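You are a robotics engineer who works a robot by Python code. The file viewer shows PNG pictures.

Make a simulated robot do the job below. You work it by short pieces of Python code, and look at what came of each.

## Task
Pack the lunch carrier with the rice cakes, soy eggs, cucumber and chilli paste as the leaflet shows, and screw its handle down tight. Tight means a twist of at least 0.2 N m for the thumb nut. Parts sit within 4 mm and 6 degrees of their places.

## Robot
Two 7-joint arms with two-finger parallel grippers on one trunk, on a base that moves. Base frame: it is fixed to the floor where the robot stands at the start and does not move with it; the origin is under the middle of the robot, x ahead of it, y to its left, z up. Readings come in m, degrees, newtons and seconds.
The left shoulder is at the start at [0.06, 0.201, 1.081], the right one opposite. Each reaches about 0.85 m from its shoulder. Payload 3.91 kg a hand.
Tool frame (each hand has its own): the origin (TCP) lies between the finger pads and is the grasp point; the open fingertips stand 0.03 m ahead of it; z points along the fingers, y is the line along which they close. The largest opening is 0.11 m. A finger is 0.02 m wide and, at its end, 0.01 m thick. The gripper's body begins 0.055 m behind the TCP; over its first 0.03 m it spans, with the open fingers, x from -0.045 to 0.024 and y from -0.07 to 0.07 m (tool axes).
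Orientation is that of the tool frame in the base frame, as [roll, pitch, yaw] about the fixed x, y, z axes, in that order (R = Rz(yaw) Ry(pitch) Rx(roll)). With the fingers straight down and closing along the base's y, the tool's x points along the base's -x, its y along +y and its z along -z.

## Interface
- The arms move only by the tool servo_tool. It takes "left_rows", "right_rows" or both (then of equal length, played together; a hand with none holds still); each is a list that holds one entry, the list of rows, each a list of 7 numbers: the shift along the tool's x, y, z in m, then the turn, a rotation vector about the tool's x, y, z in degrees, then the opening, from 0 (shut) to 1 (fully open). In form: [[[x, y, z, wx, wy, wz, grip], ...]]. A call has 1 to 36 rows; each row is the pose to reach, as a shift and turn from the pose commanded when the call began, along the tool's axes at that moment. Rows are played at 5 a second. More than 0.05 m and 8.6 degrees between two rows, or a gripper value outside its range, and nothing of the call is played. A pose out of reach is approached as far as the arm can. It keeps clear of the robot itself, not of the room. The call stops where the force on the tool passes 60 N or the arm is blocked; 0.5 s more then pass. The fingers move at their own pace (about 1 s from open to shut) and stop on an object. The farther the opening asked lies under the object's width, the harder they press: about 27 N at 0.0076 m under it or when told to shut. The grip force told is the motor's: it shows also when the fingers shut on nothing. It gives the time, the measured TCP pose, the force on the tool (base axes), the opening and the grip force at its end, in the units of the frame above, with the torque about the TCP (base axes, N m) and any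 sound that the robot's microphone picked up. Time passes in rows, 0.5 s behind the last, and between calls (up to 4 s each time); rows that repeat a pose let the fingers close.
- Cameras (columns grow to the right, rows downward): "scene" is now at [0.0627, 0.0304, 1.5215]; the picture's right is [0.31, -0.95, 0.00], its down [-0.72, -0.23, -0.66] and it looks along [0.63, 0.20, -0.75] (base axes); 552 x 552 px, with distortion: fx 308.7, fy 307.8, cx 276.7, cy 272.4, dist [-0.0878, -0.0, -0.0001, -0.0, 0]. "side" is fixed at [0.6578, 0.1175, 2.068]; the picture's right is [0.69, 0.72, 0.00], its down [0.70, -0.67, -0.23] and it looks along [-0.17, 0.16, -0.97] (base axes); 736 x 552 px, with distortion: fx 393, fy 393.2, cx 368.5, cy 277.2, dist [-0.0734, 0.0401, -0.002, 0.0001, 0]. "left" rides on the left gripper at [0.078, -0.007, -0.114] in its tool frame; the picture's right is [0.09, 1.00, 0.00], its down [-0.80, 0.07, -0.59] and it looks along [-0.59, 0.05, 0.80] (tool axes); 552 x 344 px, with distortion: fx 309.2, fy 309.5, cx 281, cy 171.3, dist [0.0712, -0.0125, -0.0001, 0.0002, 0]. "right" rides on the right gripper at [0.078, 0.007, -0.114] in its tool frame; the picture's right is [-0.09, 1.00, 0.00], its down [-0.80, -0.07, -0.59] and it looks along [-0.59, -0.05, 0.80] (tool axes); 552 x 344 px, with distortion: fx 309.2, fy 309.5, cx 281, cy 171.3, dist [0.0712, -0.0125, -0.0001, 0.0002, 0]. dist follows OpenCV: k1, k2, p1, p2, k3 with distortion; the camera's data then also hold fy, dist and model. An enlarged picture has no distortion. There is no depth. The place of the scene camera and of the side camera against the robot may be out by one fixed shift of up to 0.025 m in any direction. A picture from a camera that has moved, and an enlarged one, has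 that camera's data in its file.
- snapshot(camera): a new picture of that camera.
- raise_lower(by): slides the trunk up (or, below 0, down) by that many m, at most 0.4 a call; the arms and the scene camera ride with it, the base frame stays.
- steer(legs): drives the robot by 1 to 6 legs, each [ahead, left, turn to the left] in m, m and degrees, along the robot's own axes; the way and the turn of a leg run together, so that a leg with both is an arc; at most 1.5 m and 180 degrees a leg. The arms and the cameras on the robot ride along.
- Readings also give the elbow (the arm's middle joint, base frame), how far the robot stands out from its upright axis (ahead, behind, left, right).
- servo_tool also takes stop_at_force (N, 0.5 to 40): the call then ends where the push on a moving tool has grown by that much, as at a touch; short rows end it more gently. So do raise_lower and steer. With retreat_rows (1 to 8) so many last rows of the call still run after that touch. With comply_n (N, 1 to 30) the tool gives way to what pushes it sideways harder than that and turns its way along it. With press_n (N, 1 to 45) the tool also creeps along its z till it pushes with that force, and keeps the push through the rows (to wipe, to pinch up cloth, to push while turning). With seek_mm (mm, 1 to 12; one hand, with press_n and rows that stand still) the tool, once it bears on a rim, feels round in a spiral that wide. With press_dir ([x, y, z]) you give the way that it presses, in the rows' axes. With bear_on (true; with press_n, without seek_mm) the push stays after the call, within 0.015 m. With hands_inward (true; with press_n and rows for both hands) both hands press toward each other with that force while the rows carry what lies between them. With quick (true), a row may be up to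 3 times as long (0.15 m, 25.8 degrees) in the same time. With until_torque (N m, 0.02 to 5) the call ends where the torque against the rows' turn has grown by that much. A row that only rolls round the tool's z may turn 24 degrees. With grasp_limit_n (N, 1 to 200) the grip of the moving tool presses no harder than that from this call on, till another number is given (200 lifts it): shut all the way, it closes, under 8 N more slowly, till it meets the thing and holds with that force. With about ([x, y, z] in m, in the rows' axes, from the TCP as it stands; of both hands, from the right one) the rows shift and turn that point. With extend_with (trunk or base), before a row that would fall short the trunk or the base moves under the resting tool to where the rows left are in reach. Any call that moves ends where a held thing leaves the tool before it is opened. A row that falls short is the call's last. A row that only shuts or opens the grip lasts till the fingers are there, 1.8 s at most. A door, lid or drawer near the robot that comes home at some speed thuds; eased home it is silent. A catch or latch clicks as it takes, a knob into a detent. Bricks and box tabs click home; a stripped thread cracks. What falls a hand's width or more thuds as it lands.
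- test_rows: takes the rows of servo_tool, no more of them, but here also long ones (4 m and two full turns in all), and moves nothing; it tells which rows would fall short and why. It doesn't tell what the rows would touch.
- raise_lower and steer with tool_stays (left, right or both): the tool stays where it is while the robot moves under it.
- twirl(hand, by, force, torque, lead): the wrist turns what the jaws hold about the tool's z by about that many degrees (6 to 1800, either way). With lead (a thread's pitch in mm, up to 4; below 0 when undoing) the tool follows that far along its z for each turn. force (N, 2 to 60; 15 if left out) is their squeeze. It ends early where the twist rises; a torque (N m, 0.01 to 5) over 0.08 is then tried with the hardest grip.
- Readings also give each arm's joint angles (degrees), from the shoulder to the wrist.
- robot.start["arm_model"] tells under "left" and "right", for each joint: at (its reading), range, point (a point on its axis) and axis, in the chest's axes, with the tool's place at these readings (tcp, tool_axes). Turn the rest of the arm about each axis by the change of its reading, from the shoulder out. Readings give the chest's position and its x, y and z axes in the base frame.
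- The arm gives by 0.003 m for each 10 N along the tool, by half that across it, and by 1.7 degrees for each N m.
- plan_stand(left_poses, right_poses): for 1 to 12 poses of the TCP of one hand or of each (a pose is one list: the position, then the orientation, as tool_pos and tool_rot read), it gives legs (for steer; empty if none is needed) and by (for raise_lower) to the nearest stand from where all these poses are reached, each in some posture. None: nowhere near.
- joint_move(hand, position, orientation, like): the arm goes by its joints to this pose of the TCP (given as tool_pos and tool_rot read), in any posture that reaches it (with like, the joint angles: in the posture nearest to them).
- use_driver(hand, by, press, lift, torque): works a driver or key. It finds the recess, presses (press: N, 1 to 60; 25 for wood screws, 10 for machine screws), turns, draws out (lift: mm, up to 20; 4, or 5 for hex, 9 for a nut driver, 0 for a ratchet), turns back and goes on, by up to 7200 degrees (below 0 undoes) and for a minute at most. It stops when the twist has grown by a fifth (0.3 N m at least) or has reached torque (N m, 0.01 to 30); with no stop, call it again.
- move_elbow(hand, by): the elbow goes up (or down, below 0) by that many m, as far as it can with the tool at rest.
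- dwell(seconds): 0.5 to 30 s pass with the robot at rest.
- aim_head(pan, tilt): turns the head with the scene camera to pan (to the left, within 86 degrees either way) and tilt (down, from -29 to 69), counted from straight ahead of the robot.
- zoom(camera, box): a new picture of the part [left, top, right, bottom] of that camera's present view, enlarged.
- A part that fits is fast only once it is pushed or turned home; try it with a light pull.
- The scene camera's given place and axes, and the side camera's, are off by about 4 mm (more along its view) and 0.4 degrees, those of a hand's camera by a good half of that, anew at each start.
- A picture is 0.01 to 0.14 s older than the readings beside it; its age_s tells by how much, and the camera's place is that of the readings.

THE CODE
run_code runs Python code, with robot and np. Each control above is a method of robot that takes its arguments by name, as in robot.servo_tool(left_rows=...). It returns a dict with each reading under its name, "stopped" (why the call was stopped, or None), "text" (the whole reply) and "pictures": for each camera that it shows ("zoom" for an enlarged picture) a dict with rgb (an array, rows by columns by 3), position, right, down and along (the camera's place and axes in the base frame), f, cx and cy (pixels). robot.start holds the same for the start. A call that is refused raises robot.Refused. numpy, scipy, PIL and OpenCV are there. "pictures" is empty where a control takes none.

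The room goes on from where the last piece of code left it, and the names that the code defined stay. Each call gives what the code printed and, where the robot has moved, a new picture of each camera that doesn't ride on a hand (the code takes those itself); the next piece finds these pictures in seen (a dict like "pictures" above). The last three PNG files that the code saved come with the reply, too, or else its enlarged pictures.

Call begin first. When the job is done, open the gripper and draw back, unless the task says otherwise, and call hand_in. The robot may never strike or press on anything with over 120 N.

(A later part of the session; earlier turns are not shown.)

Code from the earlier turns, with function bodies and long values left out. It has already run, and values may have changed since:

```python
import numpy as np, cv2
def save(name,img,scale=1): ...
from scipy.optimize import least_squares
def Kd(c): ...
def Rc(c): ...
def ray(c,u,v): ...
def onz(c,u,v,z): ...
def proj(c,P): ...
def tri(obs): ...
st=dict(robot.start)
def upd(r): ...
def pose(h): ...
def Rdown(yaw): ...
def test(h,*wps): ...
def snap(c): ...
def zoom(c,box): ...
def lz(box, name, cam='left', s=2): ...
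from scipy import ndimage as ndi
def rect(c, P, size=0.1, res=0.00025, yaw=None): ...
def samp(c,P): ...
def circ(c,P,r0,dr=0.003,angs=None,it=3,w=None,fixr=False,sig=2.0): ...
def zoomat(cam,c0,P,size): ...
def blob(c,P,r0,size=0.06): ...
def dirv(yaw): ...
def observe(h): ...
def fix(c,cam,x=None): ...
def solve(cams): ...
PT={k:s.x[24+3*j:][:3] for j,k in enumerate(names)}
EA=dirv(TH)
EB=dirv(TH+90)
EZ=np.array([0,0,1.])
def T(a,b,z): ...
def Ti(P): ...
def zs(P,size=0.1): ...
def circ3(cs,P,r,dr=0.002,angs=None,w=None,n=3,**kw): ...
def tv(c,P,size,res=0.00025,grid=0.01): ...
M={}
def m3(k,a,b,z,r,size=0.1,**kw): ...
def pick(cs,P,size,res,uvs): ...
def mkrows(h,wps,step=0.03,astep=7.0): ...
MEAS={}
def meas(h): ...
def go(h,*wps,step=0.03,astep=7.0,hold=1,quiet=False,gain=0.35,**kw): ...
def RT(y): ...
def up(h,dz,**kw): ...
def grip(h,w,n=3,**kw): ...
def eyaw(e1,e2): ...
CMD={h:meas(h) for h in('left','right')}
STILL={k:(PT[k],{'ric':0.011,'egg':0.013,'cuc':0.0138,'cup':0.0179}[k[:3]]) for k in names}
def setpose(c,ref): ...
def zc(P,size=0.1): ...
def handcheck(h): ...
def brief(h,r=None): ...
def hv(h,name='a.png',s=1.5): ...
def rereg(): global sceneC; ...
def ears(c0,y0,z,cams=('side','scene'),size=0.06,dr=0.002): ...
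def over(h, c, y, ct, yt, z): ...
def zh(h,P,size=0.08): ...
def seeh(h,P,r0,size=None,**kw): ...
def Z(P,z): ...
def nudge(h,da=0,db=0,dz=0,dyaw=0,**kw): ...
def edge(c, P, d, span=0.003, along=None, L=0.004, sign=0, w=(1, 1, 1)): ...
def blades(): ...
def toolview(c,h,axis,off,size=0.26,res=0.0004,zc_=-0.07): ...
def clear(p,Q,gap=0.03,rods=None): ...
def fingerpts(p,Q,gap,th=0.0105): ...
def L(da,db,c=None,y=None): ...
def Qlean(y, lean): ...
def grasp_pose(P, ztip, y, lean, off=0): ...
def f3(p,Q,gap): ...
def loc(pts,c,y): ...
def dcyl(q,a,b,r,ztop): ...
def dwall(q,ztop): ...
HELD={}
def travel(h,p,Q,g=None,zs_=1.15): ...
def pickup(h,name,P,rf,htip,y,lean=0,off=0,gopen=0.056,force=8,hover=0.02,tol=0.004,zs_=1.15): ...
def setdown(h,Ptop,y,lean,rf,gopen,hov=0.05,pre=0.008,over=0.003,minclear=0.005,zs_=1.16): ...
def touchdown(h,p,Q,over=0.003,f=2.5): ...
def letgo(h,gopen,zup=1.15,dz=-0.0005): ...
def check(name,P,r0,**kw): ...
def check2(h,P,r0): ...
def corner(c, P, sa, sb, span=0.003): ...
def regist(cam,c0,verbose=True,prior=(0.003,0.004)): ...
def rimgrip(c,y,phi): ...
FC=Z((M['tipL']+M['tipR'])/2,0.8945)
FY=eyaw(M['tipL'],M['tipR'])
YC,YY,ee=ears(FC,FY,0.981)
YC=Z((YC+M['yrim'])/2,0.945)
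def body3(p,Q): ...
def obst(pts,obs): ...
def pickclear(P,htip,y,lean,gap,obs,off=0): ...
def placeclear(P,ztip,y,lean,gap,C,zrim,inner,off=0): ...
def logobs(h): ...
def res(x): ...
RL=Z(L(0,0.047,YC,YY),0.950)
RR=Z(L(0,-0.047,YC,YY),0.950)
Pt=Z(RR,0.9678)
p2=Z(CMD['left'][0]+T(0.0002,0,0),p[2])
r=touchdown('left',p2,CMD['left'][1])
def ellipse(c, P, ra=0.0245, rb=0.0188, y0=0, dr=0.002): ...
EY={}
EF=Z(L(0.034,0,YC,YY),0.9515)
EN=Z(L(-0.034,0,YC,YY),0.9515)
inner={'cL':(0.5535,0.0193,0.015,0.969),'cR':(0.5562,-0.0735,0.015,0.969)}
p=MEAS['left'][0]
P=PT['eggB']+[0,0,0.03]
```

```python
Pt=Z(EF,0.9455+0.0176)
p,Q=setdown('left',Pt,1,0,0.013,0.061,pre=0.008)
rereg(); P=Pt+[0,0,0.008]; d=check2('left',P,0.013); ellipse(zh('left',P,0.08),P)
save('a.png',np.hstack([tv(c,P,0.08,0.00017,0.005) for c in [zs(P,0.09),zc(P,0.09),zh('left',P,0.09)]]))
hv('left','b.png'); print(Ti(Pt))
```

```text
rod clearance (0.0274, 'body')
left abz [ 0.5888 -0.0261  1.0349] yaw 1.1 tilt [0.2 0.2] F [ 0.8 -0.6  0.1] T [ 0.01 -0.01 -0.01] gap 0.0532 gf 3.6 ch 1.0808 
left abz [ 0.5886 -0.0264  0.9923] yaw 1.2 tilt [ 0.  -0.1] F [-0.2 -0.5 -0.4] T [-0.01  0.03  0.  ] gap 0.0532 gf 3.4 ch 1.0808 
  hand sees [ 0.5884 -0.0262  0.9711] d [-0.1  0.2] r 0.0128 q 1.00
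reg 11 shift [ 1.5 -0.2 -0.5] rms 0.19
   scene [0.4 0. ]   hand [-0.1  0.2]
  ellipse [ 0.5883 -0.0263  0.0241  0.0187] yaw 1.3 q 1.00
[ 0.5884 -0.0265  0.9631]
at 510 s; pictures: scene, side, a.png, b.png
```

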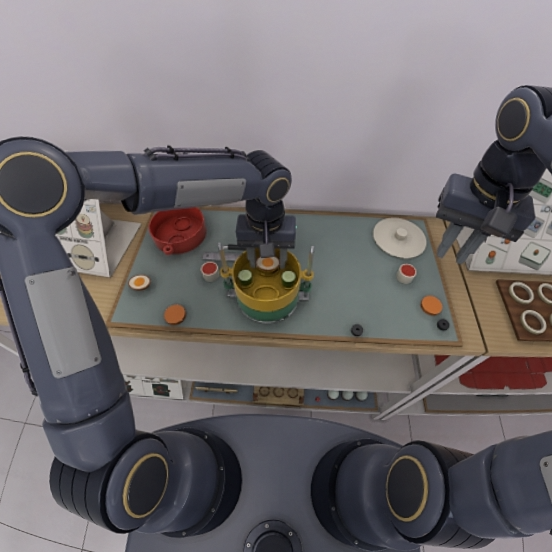

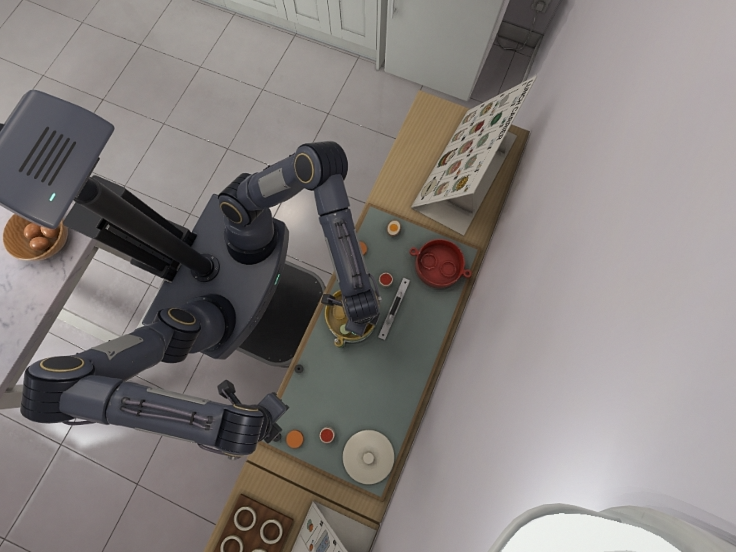

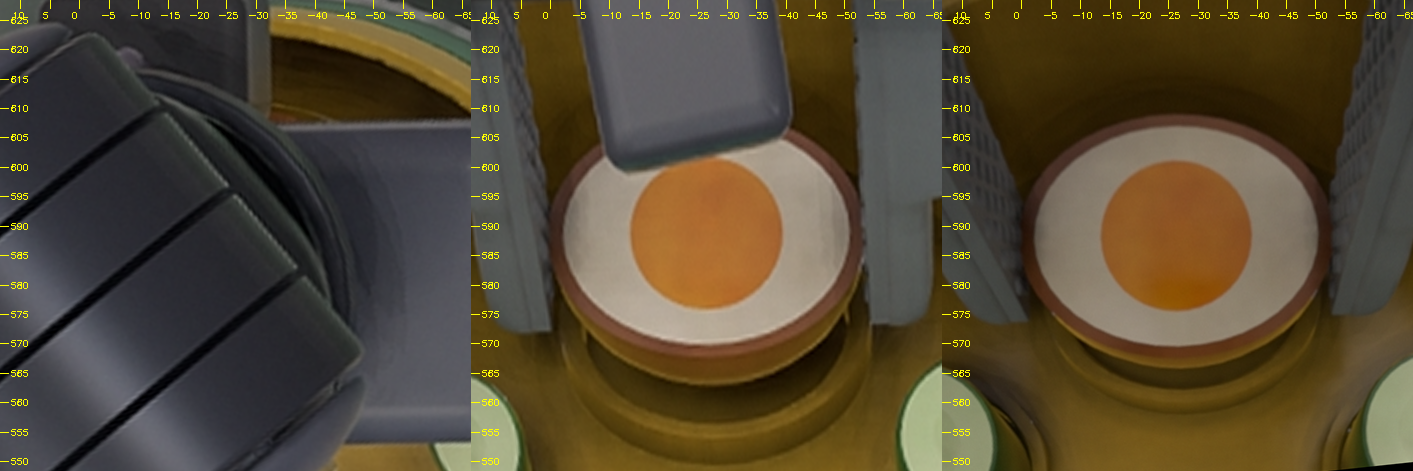

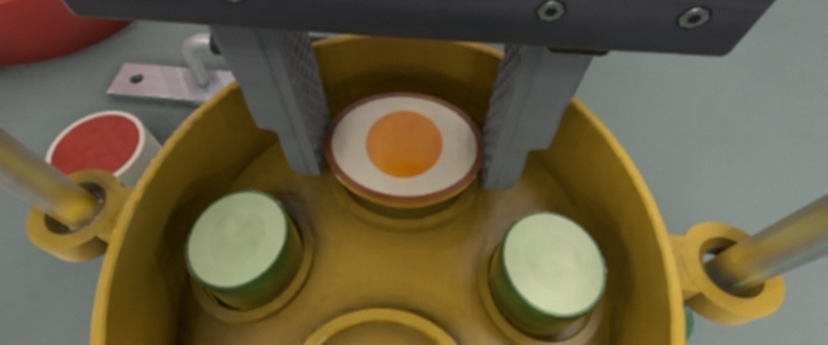

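```python
p2=Z(CMD['left'][0],p[2])
r=touchdown('left',p2,CMD['left'][1],over=0.002,f=2.2)
assert MEAS['left'][0][2]-p[2]<0.003
letgo('left',0.061,dz=0)
go('left',(T(0.52,0.27,1.15),RT(0)),step=0.025,astep=6.5)
rereg(); P1=check('eggF',Pt,0.013); ellipse(zs(P1),P1); ellipse(zc(P1),P1)
pickup('left','eggA',PT['eggA'],0.013,0.009,0,0,0,gopen=0.064,force=6)
P=PT['eggA']+[0,0,0.03]; ellipse(zh('left',P,0.08),P)
```

```text
left abz [ 0.5887 -0.0261  0.9859] yaw 1.2 tilt [ 0.  -0.1] F [-0.4  0.2 -0.2] T [-0.01  0.01 -0.01] gap 0.0532 gf 4.0 ch 1.0807 STOP stopped in row 10 (left hand): the force on the tool changed by as much as was asked; the commanded pose now lies on the row's line, as far along as the tool got
  rest 1.1 mm above plan touched
left abz [ 0.5887 -0.0257  0.9863] yaw 1.2 tilt [ 0.  -0.1] F [0.  0.1 0.1] T [0.   0.03 0.01] gap 0.0615 gf 0.0 ch 1.0808 
left abz [ 0.5889 -0.0266  1.1505] yaw 1.0 tilt [ 0.  -0.1] F [0.8 0.4 0.2] T [0.   0.01 0.01] gap 0.0615 gf 0.1 ch 1.0803 
left abz [0.52  0.27  1.152] yaw 0.0 tilt [-0.1  0.2] F [ 0.3 -0.  -0.7] T [0.   0.01 0.01] gap 0.0615 gf 0.0 ch 1.0818 
reg 13 shift [-0.6  0.9 -0.1] rms 0.19
eggF [ 0.5886 -0.0266  0.9637] err mm [ 0.2 -0.2  0.6] [(0.013, 1.0), (0.013, 1.0)] 0.06
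  ellipse [ 0.5886 -0.0267  0.0243  0.0189] yaw 0.9 q 1.00
  ellipse [ 0.5886 -0.0266  0.0243  0.0189] yaw 1.1 q 1.00
rod clearance (0.1609, 'body')
left abz [0.5606 0.2807 0.9554] yaw -0.0 tilt [ 0.2 -0.3] F [ 0.2  0.2 -0.4] T [-0.   -0.01  0.02] gap 0.0642 gf 0.1 ch 1.0802 
  hand sees [0.5612 0.281  0.9063] d [0.6 0.5] r 0.0129 q 1.00
left abz [0.5612 0.2801 0.9281] yaw -0.1 tilt [0.1 0.2] F [ 0.4  0.8 -0.6] T [ 0.    0.01 -0.01] gap 0.0642 gf 0.1 ch 1.0807 
  hand sees [0.5621 0.281  0.9063] d [1.6 0.5] r 0.0129 q 1.00
left abz [0.5615 0.2795 0.9279] yaw 0.0 tilt [-0.1  0.2] F [-0.  -0.1  1.3] T [ 0.01 -0.    0.02] gap 0.0532 gf 7.0 ch 1.0807 
left abz [0.5614 0.2802 0.958 ] yaw 0.0 tilt [-0.1  0.2] F [-0.3 -0.4 -0. ] T [-0.04  0.01 -0.01] gap 0.0532 gf 6.9 ch 1.0807 
  hand sees [0.5615 0.2798 0.9363] d [ 1.  -0.6] r 0.0129 q 1.00
  in hand [ 0.0003 -0.0005  0.0216] ideal [0.0002 0.0001 0.0215]
  ellipse [0.5615 0.2798 0.0244 0.0189] yaw 0.4 q 1.00
at 531 s; pictures: scene, side, a.png
```

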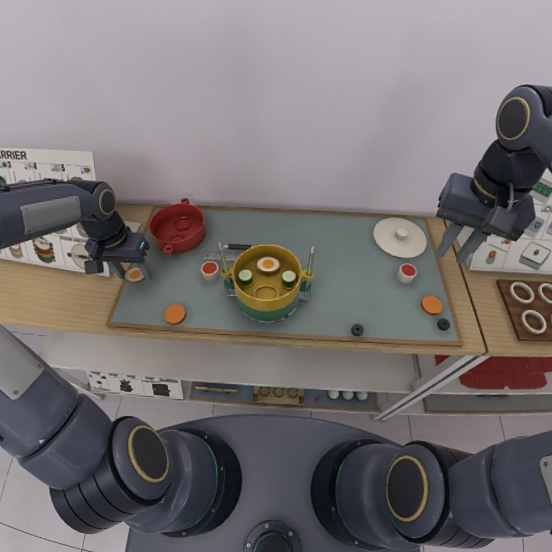

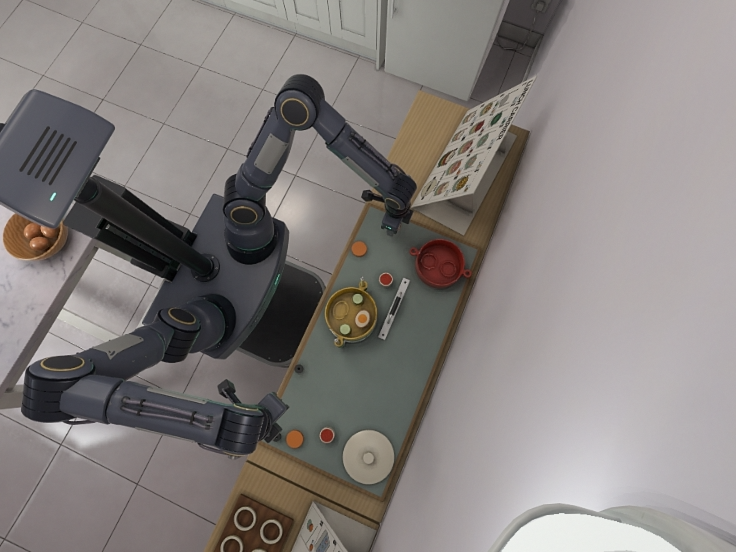

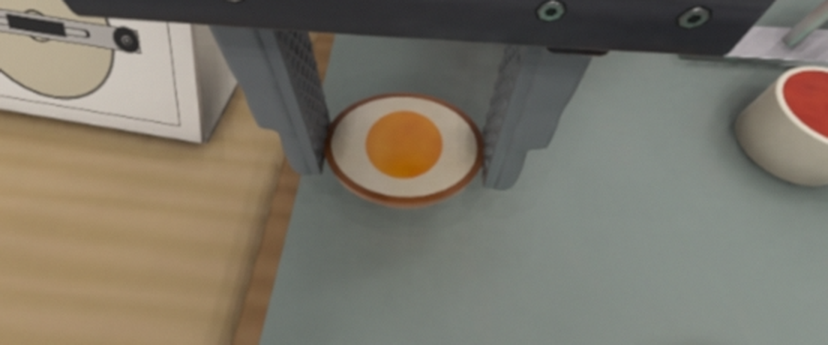

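```python
HELD['left']=np.array([0.0001,-0.0001,0.0216])
Pt=Z(EN,0.9455+0.0176)
p,Q=setdown('left',Pt,0.8,0,0.013,0.061,pre=0.008)
rereg(); P=Pt+[0,0,0.008]; d=check2('left',P,0.013)
assert np.linalg.norm(d)<0.003
p2=Z(CMD['left'][0]-0.6*d,p[2])
go('left',(p2+[0,0,0.006],CMD['left'][1]),gain=0); check2('left',Pt+[0,0,0.006],0.013)
r=touchdown('left',p2,CMD['left'][1],over=0.002,f=2.2)
assert MEAS['left'][0][2]-p[2]<0.003
letgo('left',0.061,dz=0)
go('left',(T(0.45,0.25,1.15),RT(0)),step=0.025,astep=6.5)
rereg()
for nm,P in(('eggN',Pt),('eggF',Z(EF,Pt[2]))):
    P1=check(nm,P,0.013); ellipse(zs(P1),P1); ellipse(zc(P1),P1)
check('cucL',Z(RL,0.968),0.0138); check('cucR',Z(RR,0.968),0.0138)
rc=(M['rE1']+M['rE2'])/2; ry=eyaw(M['rE1'],M['rE2']); rc,ry,_=ears(rc,ry,0.93)
save('c.png',np.hstack([tv(c,Z(YC,0.9637),0.16,0.0003,0.01) for c in [zs(YC,0.17),zc(YC,0.17)]]))
```

```text
rod clearance (0.027, 'body')
left abz [ 0.521  -0.0276  1.0344] yaw 0.9 tilt [-0.1 -0.1] F [ 0.2  0.1 -0.1] T [ 0.01 -0.01 -0.02] gap 0.0532 gf 6.7 ch 1.0807 
left abz [ 0.5204 -0.0273  0.992 ] yaw 1.1 tilt [0.3 0. ] F [ 0.1  0.2 -0.3] T [ 0.02  0.01 -0.01] gap 0.0532 gf 7.0 ch 1.0817 
  hand sees [ 0.5196 -0.0283  0.9711] d [-0.9 -0.6] r 0.0129 q 1.00
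reg 10 shift [ 0.9 -1.  -0.6] rms 0.16
   hand [-0.9 -0.6]
left abz [ 0.5208 -0.0269  0.9913] yaw 1.1 tilt [0.3 0. ] F [1.3 0.4 0.3] T [-0.01 -0.01 -0.01] gap 0.0532 gf 6.5 ch 1.0817 
   hand [0.7 0.5]
left abz [ 0.5203 -0.0274  0.9849] yaw 1.1 tilt [0.3 0. ] F [-0.2 -0.8 -0.4] T [-0.02 -0.02  0.01] gap 0.0532 gf 6.5 ch 1.0817 STOP stopped in row 9 (left hand): the force on the tool changed by as much as was asked; the commanded pose now lies on the row's line, as far along as the tool got
  rest 0.2 mm above plan touched
left abz [ 0.5209 -0.0277  0.9847] yaw 1.1 tilt [0.3 0. ] F [ 0.  -0.1  0.1] T [-0.02 -0.01  0.  ] gap 0.0612 gf 0.1 ch 1.0817 
left abz [ 0.5208 -0.0275  1.1507] yaw 0.9 tilt [0.3 0.1] F [-0.4  0.1 -0.2] T [ 0.02 -0.02  0.01] gap 0.0612 gf 0.0 ch 1.0817 
left abz [0.4512 0.2512 1.1487] yaw 0.0 tilt [-0.1 -0.4] F [ 0.3  0.5 -1. ] T [-0.05  0.01 -0.01] gap 0.0612 gf 0.1 ch 1.0823 
reg 12 shift [-0.8  0.6 -0.3] rms 0.15
eggN [ 0.5209 -0.0283  0.9638] err mm [ 0.4 -0.6  0.7] [(0.0129, 1.0), (0.0129, 1.0)] 0.13
  ellipse [ 0.5209 -0.0284  0.0243  0.0189] yaw 0.9 q 1.00
  ellipse [ 0.5208 -0.0281  0.0243  0.0189] yaw 1.1 q 1.00
eggF [ 0.5886 -0.0266  0.9638] err mm [ 0.2 -0.2  0.7] [(0.013, 1.0), (0.0129, 1.0)] 0.06
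  ellipse [ 0.5887 -0.0267  0.0243  0.0189] yaw 0.8 q 1.00
  ellipse [ 0.5886 -0.0266  0.0243  0.0189] yaw 1.1 q 1.00
cucL [0.5535 0.0194 0.9685] err mm [-0.1 -0.5  0.5] [(0.0139, 1.0), (0.0138, 1.0)] 0.17
cucR [ 0.5562 -0.0735  0.9687] err mm [1.  0.6 0.7] [(0.0139, 1.0), (0.0138, 1.0)] 0.21
  ear [0.8209 0.2258 0.9301] [(0.0115, 0.91), (0.0115, 0.8)] 0.14
  ear [0.6469 0.2259 0.9296] [(0.0115, 0.91), (0.0115, 0.9)] 0.04
 centre [0.7339 0.2258 0.9298] yaw -90.02 span 0.1740 dz 0.0004
at 557 s; pictures: scene, side, c.png
```

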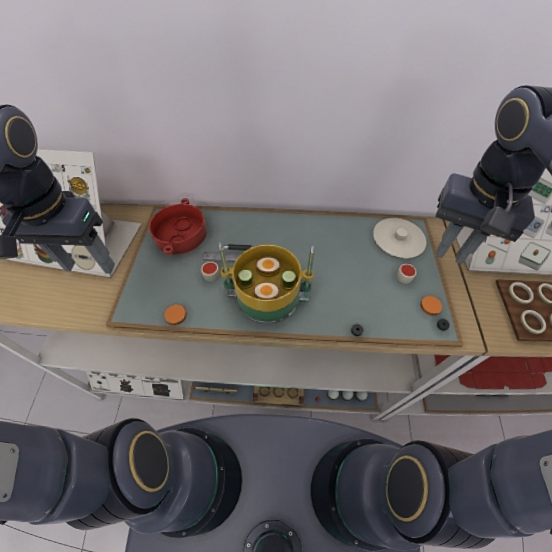

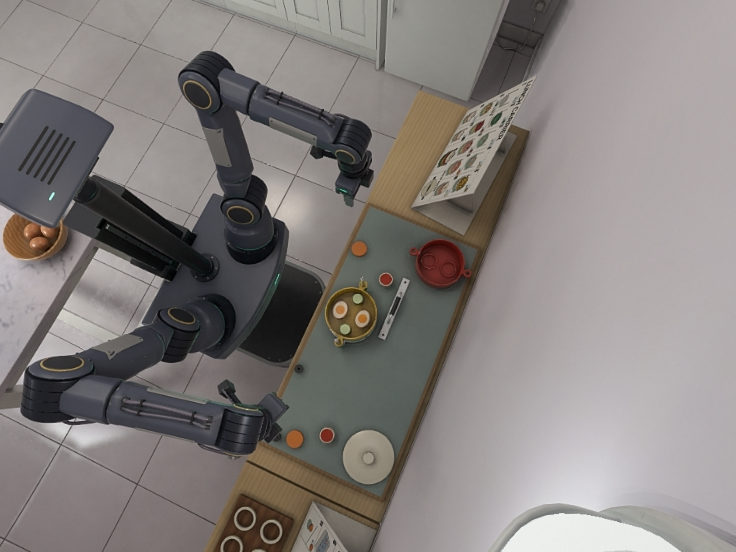

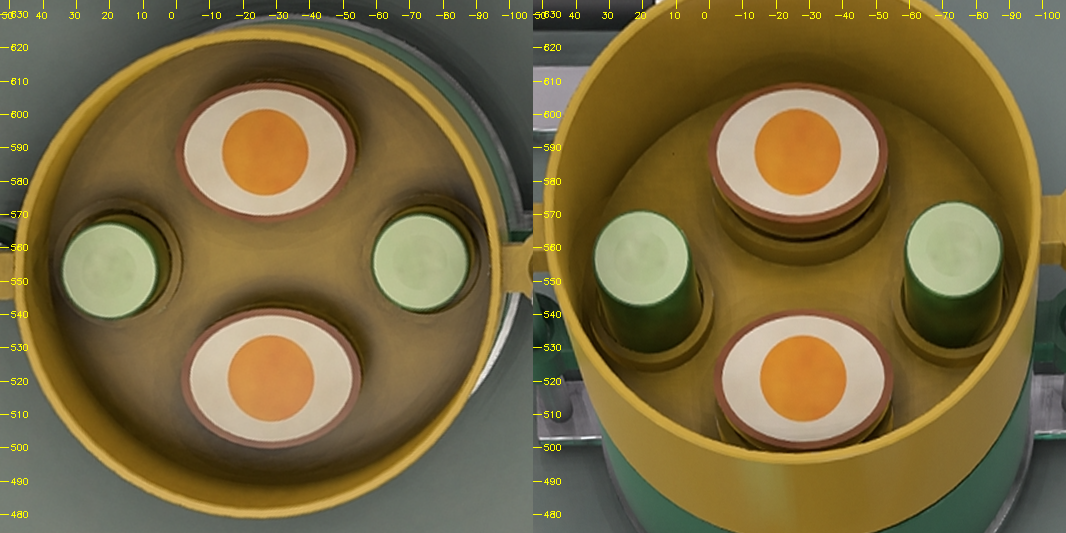

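```python
for k in('rE1','rE2'): STILL.pop(k,None)
ry=90.0-0.02
pg,Qg=rimgrip(rc,ry,0)
travel('left',pg,Qg,0.024/0.11)
go('left',(pg+[0,0,0.045],Qg),step=0.015,hold=3,grasp_limit_n=200)
c=hv('left')
cz=zh('left',Z(rc,0.9335),0.16)
save('b.png',np.hstack([tv(c,Z(rc,0.9335),0.22,0.0004,0.02) for c in [zs(rc,0.24),zc(rc,0.24),cz]]))
```

```text
left abz [0.7346 0.1556 0.9871] yaw 0.0 tilt [0.2 0.2] F [ 0.2  0.  -0.2] T [-0.01  0.02  0.03] gap 0.024 gf 0.0 ch 1.0808
at 563 s; pictures: scene, side, a.png, b.png
```

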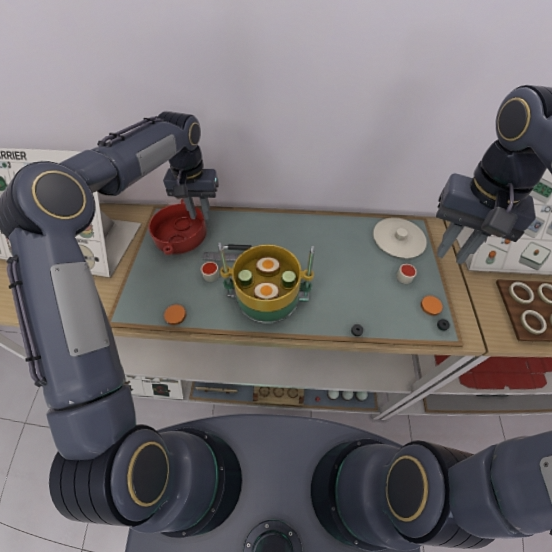

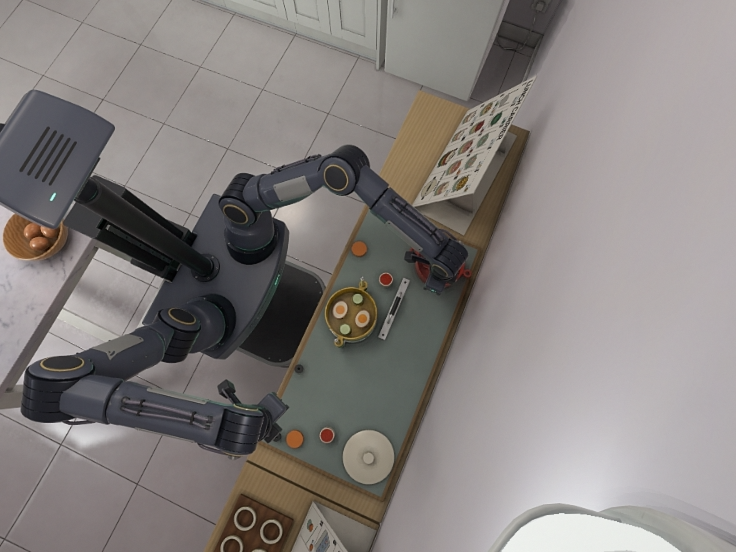

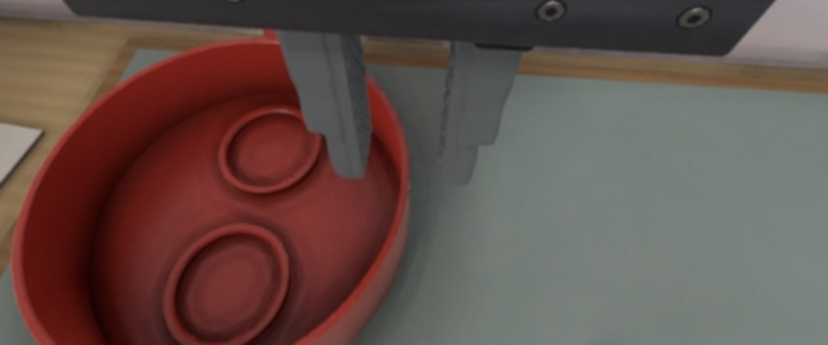

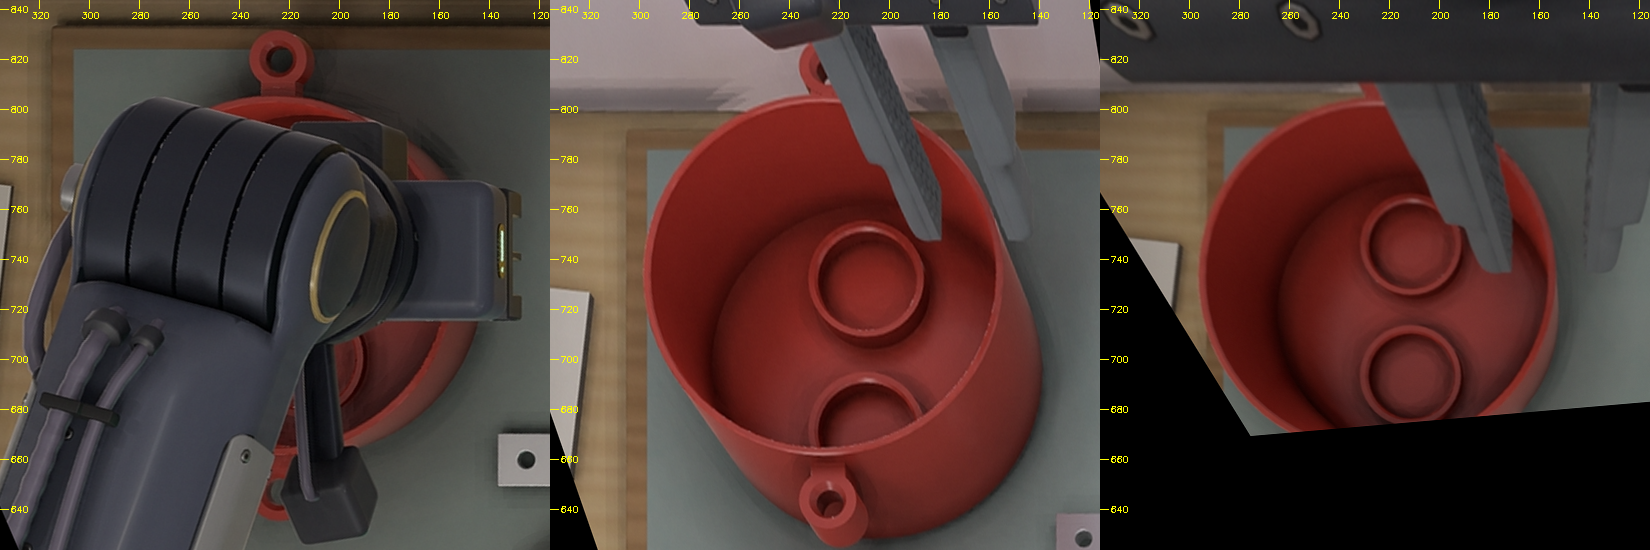

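```python
r=go('left',(pg,Qg),step=0.005,hold=2,stop_at_force=4)
assert not r['stopped']
go('left',(pg,Qg,0.008/0.11),hold=2); grip('left',0,4)
up('left',0.03,step=0.008,hold=3)
assert 0.002<st['left_finger_gap']<0.006 and st['left_force'][2]<-0.5
hv('left')
go('left',(T(0.70,0.155,1.05),),(T(0.62,0.14,1.155),),step=0.012,hold=1)
pf,Qf=rimgrip(FC,FY,0)
print(test('left',(Z(pf,1.155),Qf)))
go('left',(Z(pf,1.155),Qf),step=0.012,astep=4.5,hold=2)
rereg(); r1,ry1,ee=ears(FC,FY,1.143)
```

```text
left abz [0.7342 0.1552 0.9416] yaw 0.0 tilt [0.2 0.2] F [-0.2 -0.5  0.1] T [-0.01  0.02 -0.01] gap 0.024 gf 0.1 ch 1.0805 
left abz [0.7344 0.155  0.9419] yaw 0.0 tilt [0.2 0.2] F [-0.   0.  -0.3] T [-0.03 -0.03 -0.01] gap 0.0079 gf 0.1 ch 1.0805 
left abz [0.7337 0.1552 0.9412] yaw 0.0 tilt [0.1 0.1] F [0.6 0.1 1.3] T [-0.05 -0.05 -0.08] gap 0.0042 gf 27.2 ch 1.0805 
left abz [0.7337 0.1552 0.9713] yaw -0.1 tilt [-0.3 -0.2] F [ 0.   0.  -1.9] T [-0.17  0.01 -0.02] gap 0.0041 gf 27.2 ch 1.0804 
left abz [0.6202 0.14   1.1545] yaw -0.1 tilt [-0.3 -0.2] F [ 0.4  0.9 -2.6] T [-0.11  0.02  0.  ] gap 0.0042 gf 27.6 ch 1.0813 
every row is in reach
left abz [ 0.4835 -0.0297  1.1548] yaw -89.0 tilt [0.2 0.1] F [-0.1 -0.2 -1.8] T [-0.03  0.12  0.02] gap 0.0041 gf 26.9 ch 1.0822 
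reg 10 shift [ 0.9 -0.1  0.2] rms 0.16
  ear [0.5509 0.0592 1.1425] [(0.0115, 0.9), (0.0115, 0.93)] 0.17
  ear [ 0.5548 -0.1147  1.1414] [(0.012, 0.88), (0.0115, 0.94)] 0.06
 centre [ 0.5529 -0.0277  1.1419] yaw 1.27 span 0.1739 dz 0.0011
at 578 s; pictures: scene, side, a.png
```

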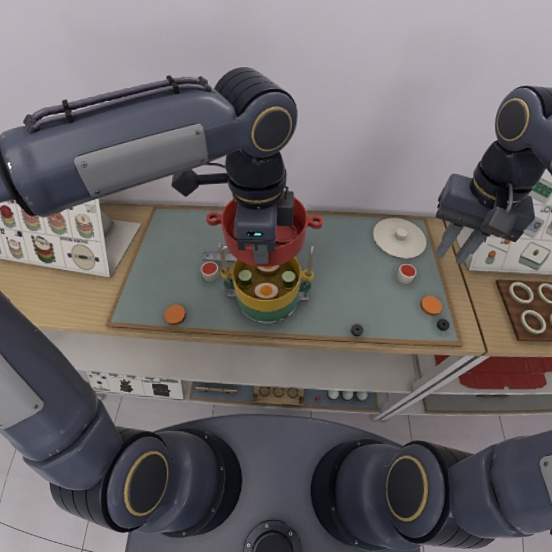

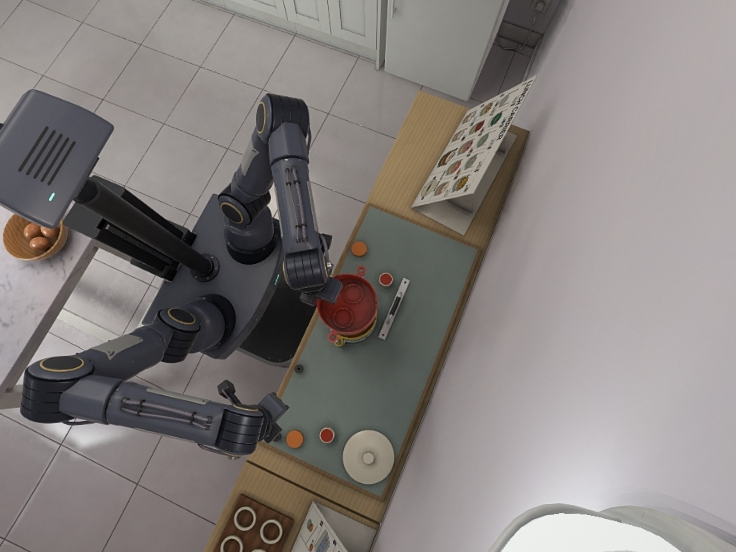

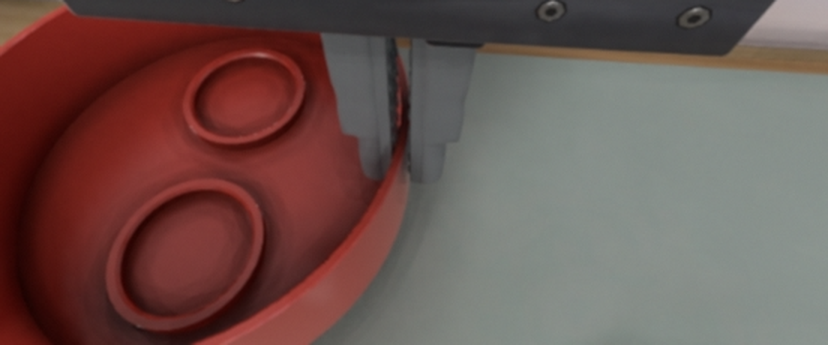

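```python
pn,Qn=over('left',r1,ry1,FC,FY+0.15,1.105)
go('left',(pn,Qn),step=0.005,hold=2,stop_at_force=3,gain=0)
rereg(); r2,ry2,ee=ears(FC,FY,1.092)
e=[np.linalg.norm((a-b)[:2]) for a,b in zip(ee,(M['tipL'],M['tipR']))]; print(e)
if max(e)>0.0007:
    pn,Qn=over('left',r2,FY,FC,FY,1.101); go('left',(pn,Qn),hold=2,gain=0); r2,ry2,ee=ears(FC,FY,1.088)
    e=[np.linalg.norm((a-b)[:2]) for a,b in zip(ee,(M['tipL'],M['tipR']))]; print(e)
assert max(e)<0.0013
for z in(1.07,1.048):
    r=go('left',(Z(CMD['left'][0],z),),step=0.004,hold=2,stop_at_force=4,gain=0)
    assert not r['stopped']
r=go('left',(Z(CMD['left'][0],1.033),),step=0.001,hold=2,stop_at_force=3,gain=0)
rereg(); save('a.png',zc(Z(FC,0.99),0.24)['rgb'],1.5)
```

```text
left abz [ 0.4843 -0.0299  1.1055] yaw -89.4 tilt [0.2 0.1] F [-0.1  0.1 -1.7] T [ 0.02  0.15 -0.02] gap 0.0042 gf 27.0 ch 1.0822 
reg 10 shift [-0.1 -0.2  0.1] rms 0.16
  ear [0.553  0.0581 1.0932] [(0.0115, 0.87), (0.0115, 0.94)] 0.12
  ear [ 0.5553 -0.1158  1.0925] [(0.0116, 0.74), (0.0115, 0.91)] 0.04
 centre [ 0.5542 -0.0288  1.0929] yaw 0.73 span 0.1739 dz 0.0007
[np.float64(0.0010954651845524826), np.float64(0.0009272265764241389)]
left abz [ 0.483  -0.0275  1.1016] yaw -89.4 tilt [0.2 0.2] F [ 0.1  0.  -1.9] T [-0.03  0.13  0.03] gap 0.0042 gf 27.1 ch 1.0822 
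  ear [0.5519 0.0597 1.0893] [(0.0115, 0.93), (0.0115, 0.9)] 0.08
  ear [ 0.5541 -0.1143  1.0885] [(0.0116, 0.8), (0.0115, 0.93)] 0.14
 centre [ 0.553  -0.0273  1.0889] yaw 0.71 span 0.1739 dz 0.0008
[np.float64(0.0008482970844530429), np.float64(0.0010693130544208852)]
left abz [ 0.4847 -0.0292  1.0695] yaw -89.4 tilt [0.2 0.2] F [ 0.3 -0.4 -2.1] T [-0.01  0.1  -0.01] gap 0.0042 gf 26.9 ch 1.0822 
left abz [ 0.4831 -0.0273  1.0471] yaw -89.4 tilt [0.2 0.1] F [-0.2  0.1 -1.9] T [0.03 0.17 0.01] gap 0.0042 gf 27.0 ch 1.0822 
left abz [ 0.4837 -0.0286  1.0408] yaw -89.4 tilt [0.1 0. ] F [-0.4  0.6 -1.7] T [-0.05  0.09 -0.01] gap 0.0042 gf 26.9 ch 1.0822 STOP stopped in row 10 (left hand): the force on the tool changed by as much as was asked; the commanded pose now lies on the row's line, as far along as the tool got
reg 9 shift [-0.  -0.1  0. ] rms 0.16
at 588 s; pictures: scene, side, a.png
```

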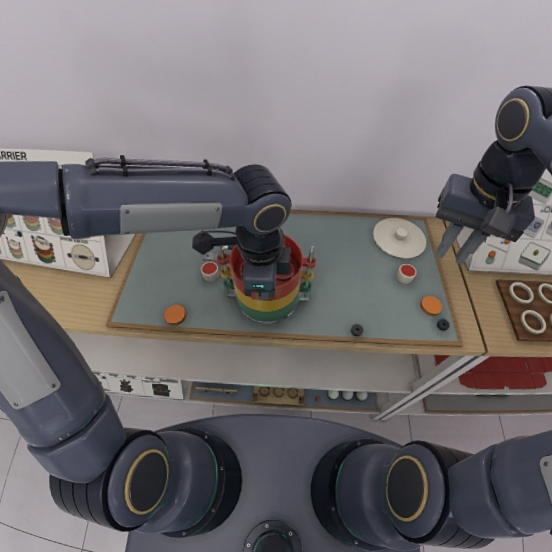

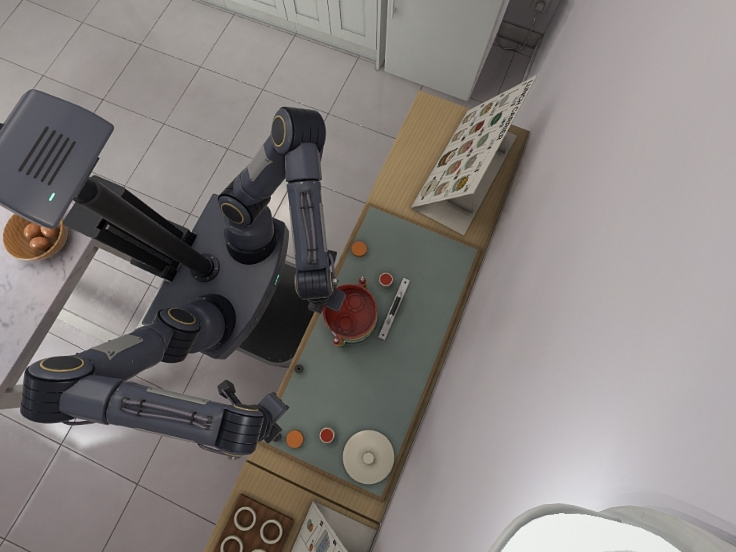

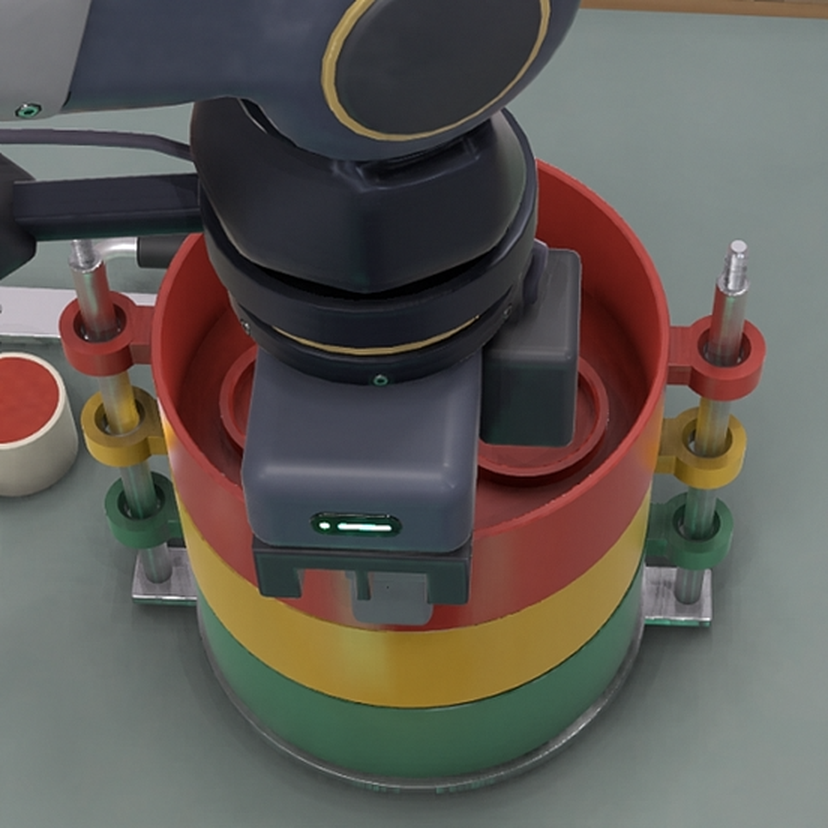

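```python
letgo('left',0.02,dz=-0.001,zup=1.16)
go('left',(T(0.47,0.22,1.16),RT(-60)),step=0.025,astep=6.5)
rereg(); RC,RY,ee=ears(FC,FY,1.028)
m3('tipL',*Ti(M['tipL']),0.002,0.05,dr=0.0008);m3('tipR',*Ti(M['tipR']),0.002,0.05,dr=0.0008)
m3('rrim',*Ti(Z(RC,1.032)),0.0719,0.2,dr=0.001)
for nm,s_ in(('ringL',1),('ringR',-1)): m3(nm,*Ti(Z(L(0,0.032*s_,RC,RY),0.997)),0.0245,0.1,dr=0.0012)
cs=[zs(RC,0.17),zc(RC,0.17)]
save('c.png',np.hstack([tv(c,Z(RC,0.997),0.16,0.0002,0.01) for c in cs]))
check('cupA',PT['cupA'],0.0179); check('cupB',PT['cupB'],0.0179); check('capA',M['capA'],0.0237); check('capB',M['capB'],0.0237)
```

```text
left abz [ 0.4838 -0.0282  1.0401] yaw -89.4 tilt [ 0.1 -0.1] F [ 0.  -0.4  0.5] T [ 0.01 -0.01  0.  ] gap 0.0204 gf 0.0 ch 1.0822 
left abz [ 0.4846 -0.0275  1.1604] yaw -89.4 tilt [ 0.1 -0.1] F [-0.1  0.5  0.3] T [-0.01  0.   -0.01] gap 0.0204 gf 0.0 ch 1.0822 
left abz [0.47   0.2209 1.1596] yaw -60.0 tilt [-0.3 -0.1] F [-0.1  0.5 -0.5] T [-0.01 -0.01 -0.02] gap 0.0204 gf 0.0 ch 1.0822 
reg 10 shift [-0.5  0.4 -0.4] rms 0.16
  ear [0.5523 0.0591 1.0288] [(0.0115, 0.84), (0.0114, 0.82)] 0.2
  ear [ 0.5548 -0.1148  1.0281] [(0.0119, 0.71), (0.0115, 0.83)] 0.06
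 centre [ 0.5536 -0.0279  1.0284] yaw 0.83 span 0.1738 dz 0.0007
tipL [0.5526 0.0591 1.0713] [(np.float64(0.002), 1.0), (np.float64(0.002), 0.96)] 0.1
tipR [ 0.555  -0.1148  1.0711] [(np.float64(0.002), 1.0), (np.float64(0.002), 0.94)] 0.04
rrim [ 0.5533 -0.0279  1.032 ] [(np.float64(0.0713), 0.93), (np.float64(0.0719), 0.82)] 0.09
ringL [0.5532 0.0041 0.9966] [(np.float64(0.0244), 1.0), (np.float64(0.0245), 1.0)] 0.18
ringR [ 0.5539 -0.0599  0.9965] [(np.float64(0.0244), 1.0), (np.float64(0.0245), 1.0)] 0.07
cupA [0.6028 0.1153 0.918 ] err mm [-0.  -0.1  0.7] [(0.0179, 1.0), (0.0179, 1.0)] 0.1
cupB [ 0.625  -0.3595  0.9179] err mm [0.  0.2 0.7] [(0.0179, 1.0), (0.0179, 1.0)] 0.04
capA [0.4874 0.1771 0.8971] err mm [ 0.  -0.  -0.2] [(0.0237, 1.0), (0.0237, 1.0)] 0.01
capB [ 0.5453 -0.409   0.8971] err mm [ 0.1  0.1 -0.2] [(0.0237, 1.0), (0.0237, 1.0)] 0.0
at 597 s; pictures: scene, side, c.png
```

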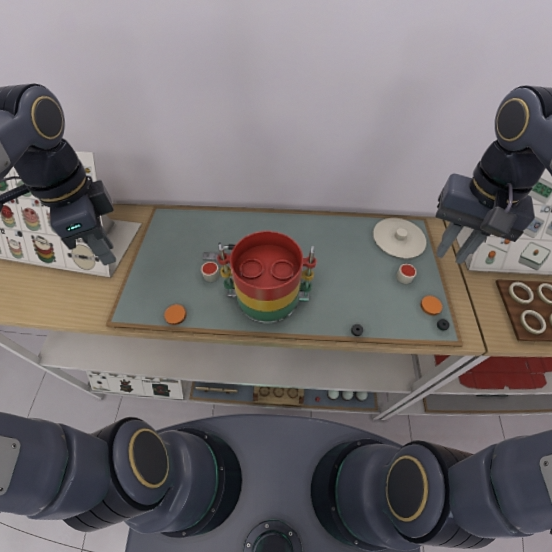

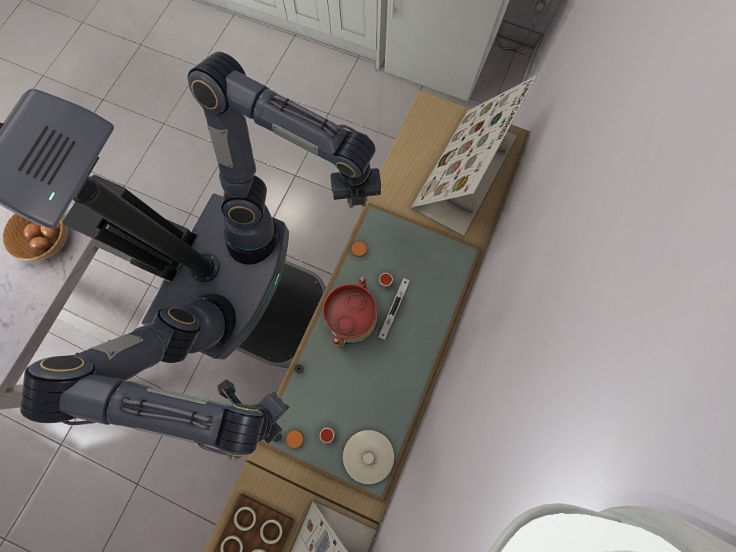

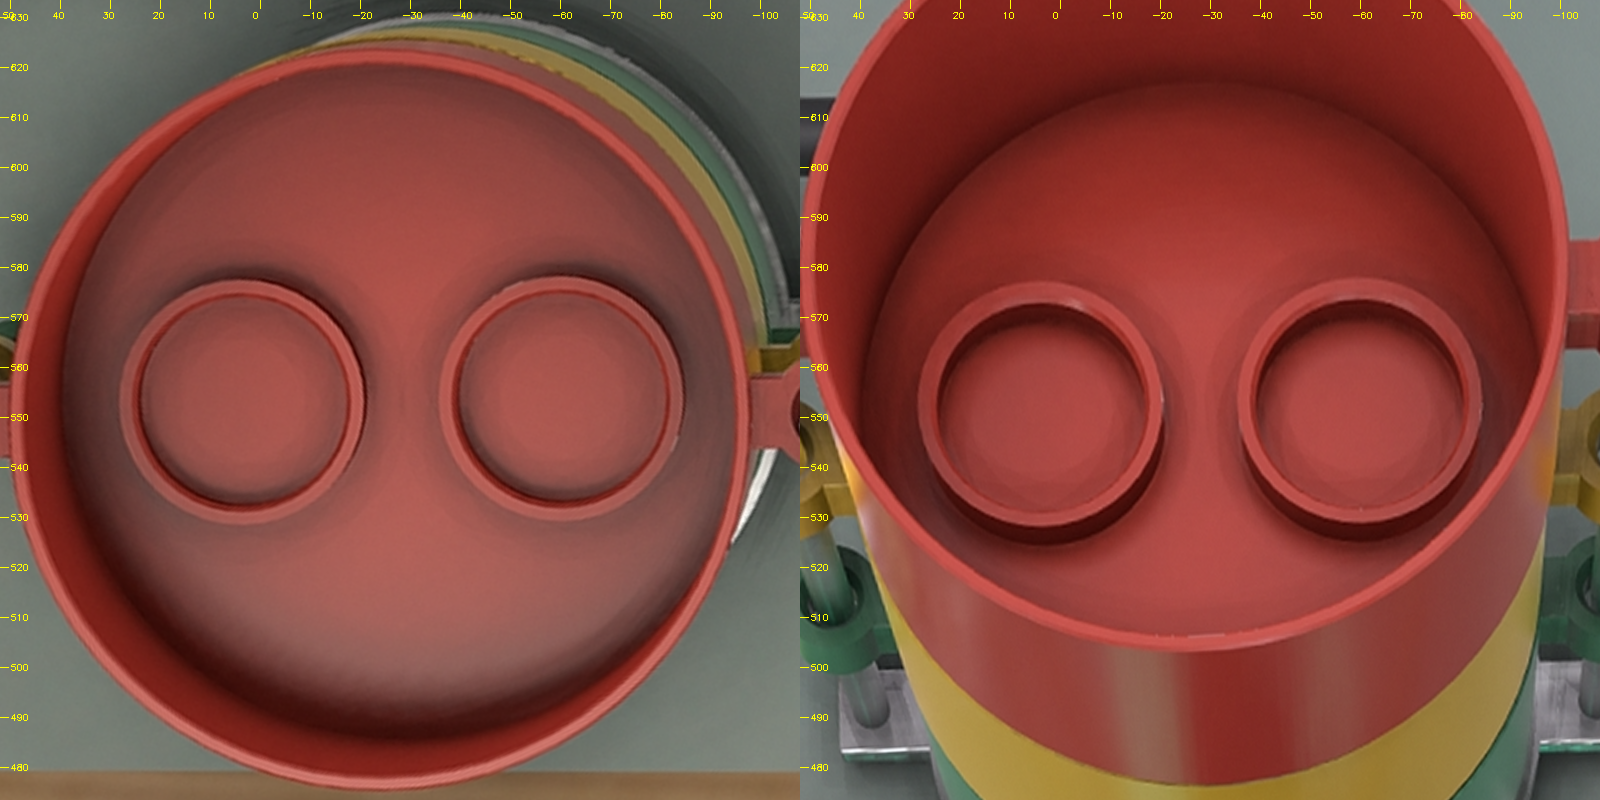

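```python
OB={'tier':(0.5546,-0.0275,0.074,1.033),'ear':(0.5528,0.0595,0.012,1.029),'capA':(0.4874,0.1772,0.024,0.898),'hw':(0.6597,0.098,0.005,0.936),'hg':(0.6597,0.07,0.008,0.94)}
print([(y,pickclear(PT['cupA'],0.012,y,0,0.054,OB)) for y in range(-140,1,10)])
pickup('left','cupA',PT['cupA']+[0,0,0.0004],0.0179,0.012,-115,0,0,gopen=0.054,force=10)
```

```text
[(-140, (0.0164, 'ear')), (-130, (0.0139, 'hw')), (-120, (0.012, 'hw')), (-110, (0.0124, 'ear')), (-100, (0.0129, 'hw')), (-90, (0.0123, 'hw')), (-80, (0.0105, 'ear')), (-70, (0.0032, 'ear')), (-60, (0.0033, 'ear')), (-50, (0.0067, 'ear')), (-40, (0.0071, 'ear')), (-30, (0.0054, 'ear')), (-20, (0.0022, 'ear')), (-10, (0.0054, 'ear')), (0, (0.0141, 'ear'))]
rod clearance (0.0218, 'box')
left abz [0.6036 0.116  0.9682] yaw -114.9 tilt [0.2 0.1] F [-0.2 -0.  -0.4] T [0.03 0.01 0.03] gap 0.0543 gf 0.0 ch 1.0817 
  hand sees [0.6035 0.1169 0.9176] d [0.6 1.5] r 0.0179 q 1.00
left abz [0.6029 0.1142 0.9317] yaw -115.3 tilt [0.  0.1] F [0.2 0.2 1.2] T [-0.02 -0.    0.03] gap 0.0543 gf 0.0 ch 1.0817 
  hand sees [0.6021 0.1162 0.9176] d [-0.8  0.9] r 0.0179 q 1.00
left abz [0.6031 0.1141 0.9308] yaw -115.3 tilt [-0.1 -0.2] F [-0.   0.2  0.8] T [-0.   -0.01  0.01] gap 0.0388 gf 8.0 ch 1.0818 
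left abz [0.6028 0.1143 0.9606] yaw -115.3 tilt [-0.2 -0.1] F [ 0.2  0.1 -0.7] T [-0.    0.02 -0.03] gap 0.0388 gf 8.2 ch 1.0817 
  hand sees [0.6039 0.115  0.9476] d [ 1.  -0.3] r 0.0177 q 1.00
  in hand [ 0.0017 -0.0001  0.0133] ideal [ 0.0004 -0.0002  0.0134]
at 609 s; pictures: scene, side, a.png
```

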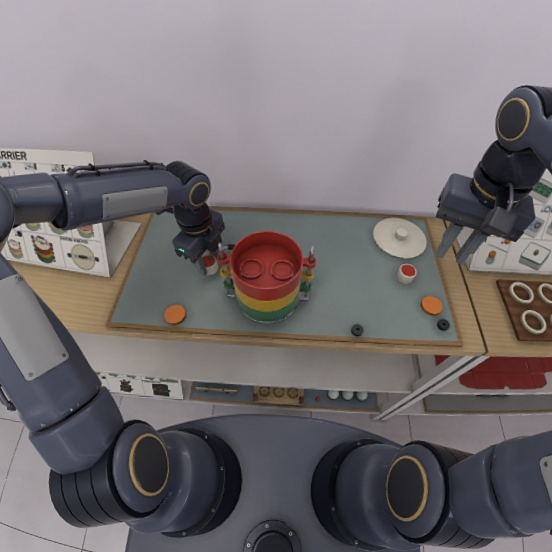

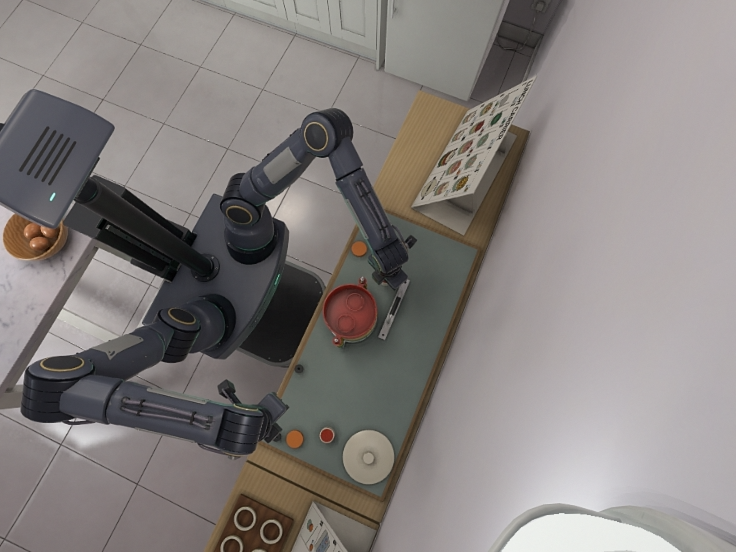

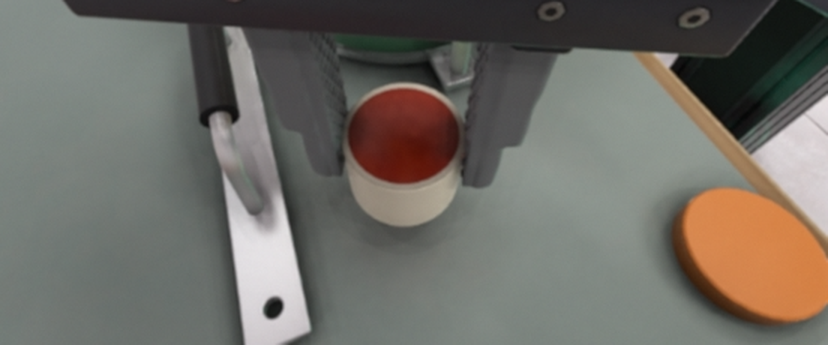

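```python
r=upd(robot.dwell(seconds=0.5)); meas('left'); brief('left',r); print(Ti(CMD['left'][0]),HELD['left'])
assert 0.036<st['left_finger_gap']<0.041 and np.linalg.norm(MEAS['left'][0]-CMD['left'][0])<0.003
HELD['left']=np.array([0.0008,-0.0001,0.0134])
Pt=Z(M['ringL'],0.9915+0.029)
p,Q=setdown('left',Pt,-70,0,0.0179,0.046,pre=0.010)
rereg(); P=Pt+[0,0,0.010]; d=check2('left',P,0.0179)
save('a.png',np.hstack([tv(c,P,0.08,0.00017,0.005) for c in [zs(P,0.09),zc(P,0.09),zh('left',P,0.09)]]))
P0=Z(M['ringL'],0.9966)
save('c.png',np.hstack([tv(c,P0,0.08,0.00017,0.005) for c in [zs(P0,0.09),zc(P0,0.09),zh('left',P0,0.09)]]))
hv('left','b.png'); print(Ti(Pt))
```

```text
left abz [0.6025 0.1131 0.9616] yaw -115.4 tilt [ 0.2 -0.1] F [ 0.   0.2 -0.3] T [ 0.01 -0.01  0.02] gap 0.0388 gf 8.3 ch 1.0817 
[0.6029 0.1147 0.9609] [ 0.0017 -0.0001  0.0133]
rod clearance (0.0293, 'body')
left abz [0.5539 0.0032 1.0843] yaw -70.0 tilt [-0. -0.] F [-0.8  0.7  0.1] T [-0.01 -0.02  0.  ] gap 0.0388 gf 8.0 ch 1.0809 
left abz [0.5528 0.0021 1.0437] yaw -70.0 tilt [-0. -0.] F [-0.   0.1 -0.7] T [-0.    0.02  0.  ] gap 0.0388 gf 8.1 ch 1.0817 
  hand sees [0.5524 0.0033 1.0305] d [-0.8 -0.8] r 0.0177 q 0.96
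reg 9 shift [ 0.5 -0.9  0.2] rms 0.14
   hand [-0.8 -0.8]
[0.5532 0.0041 1.0205]
at 620 s; pictures: scene, side, a.png, c.png, b.png
```

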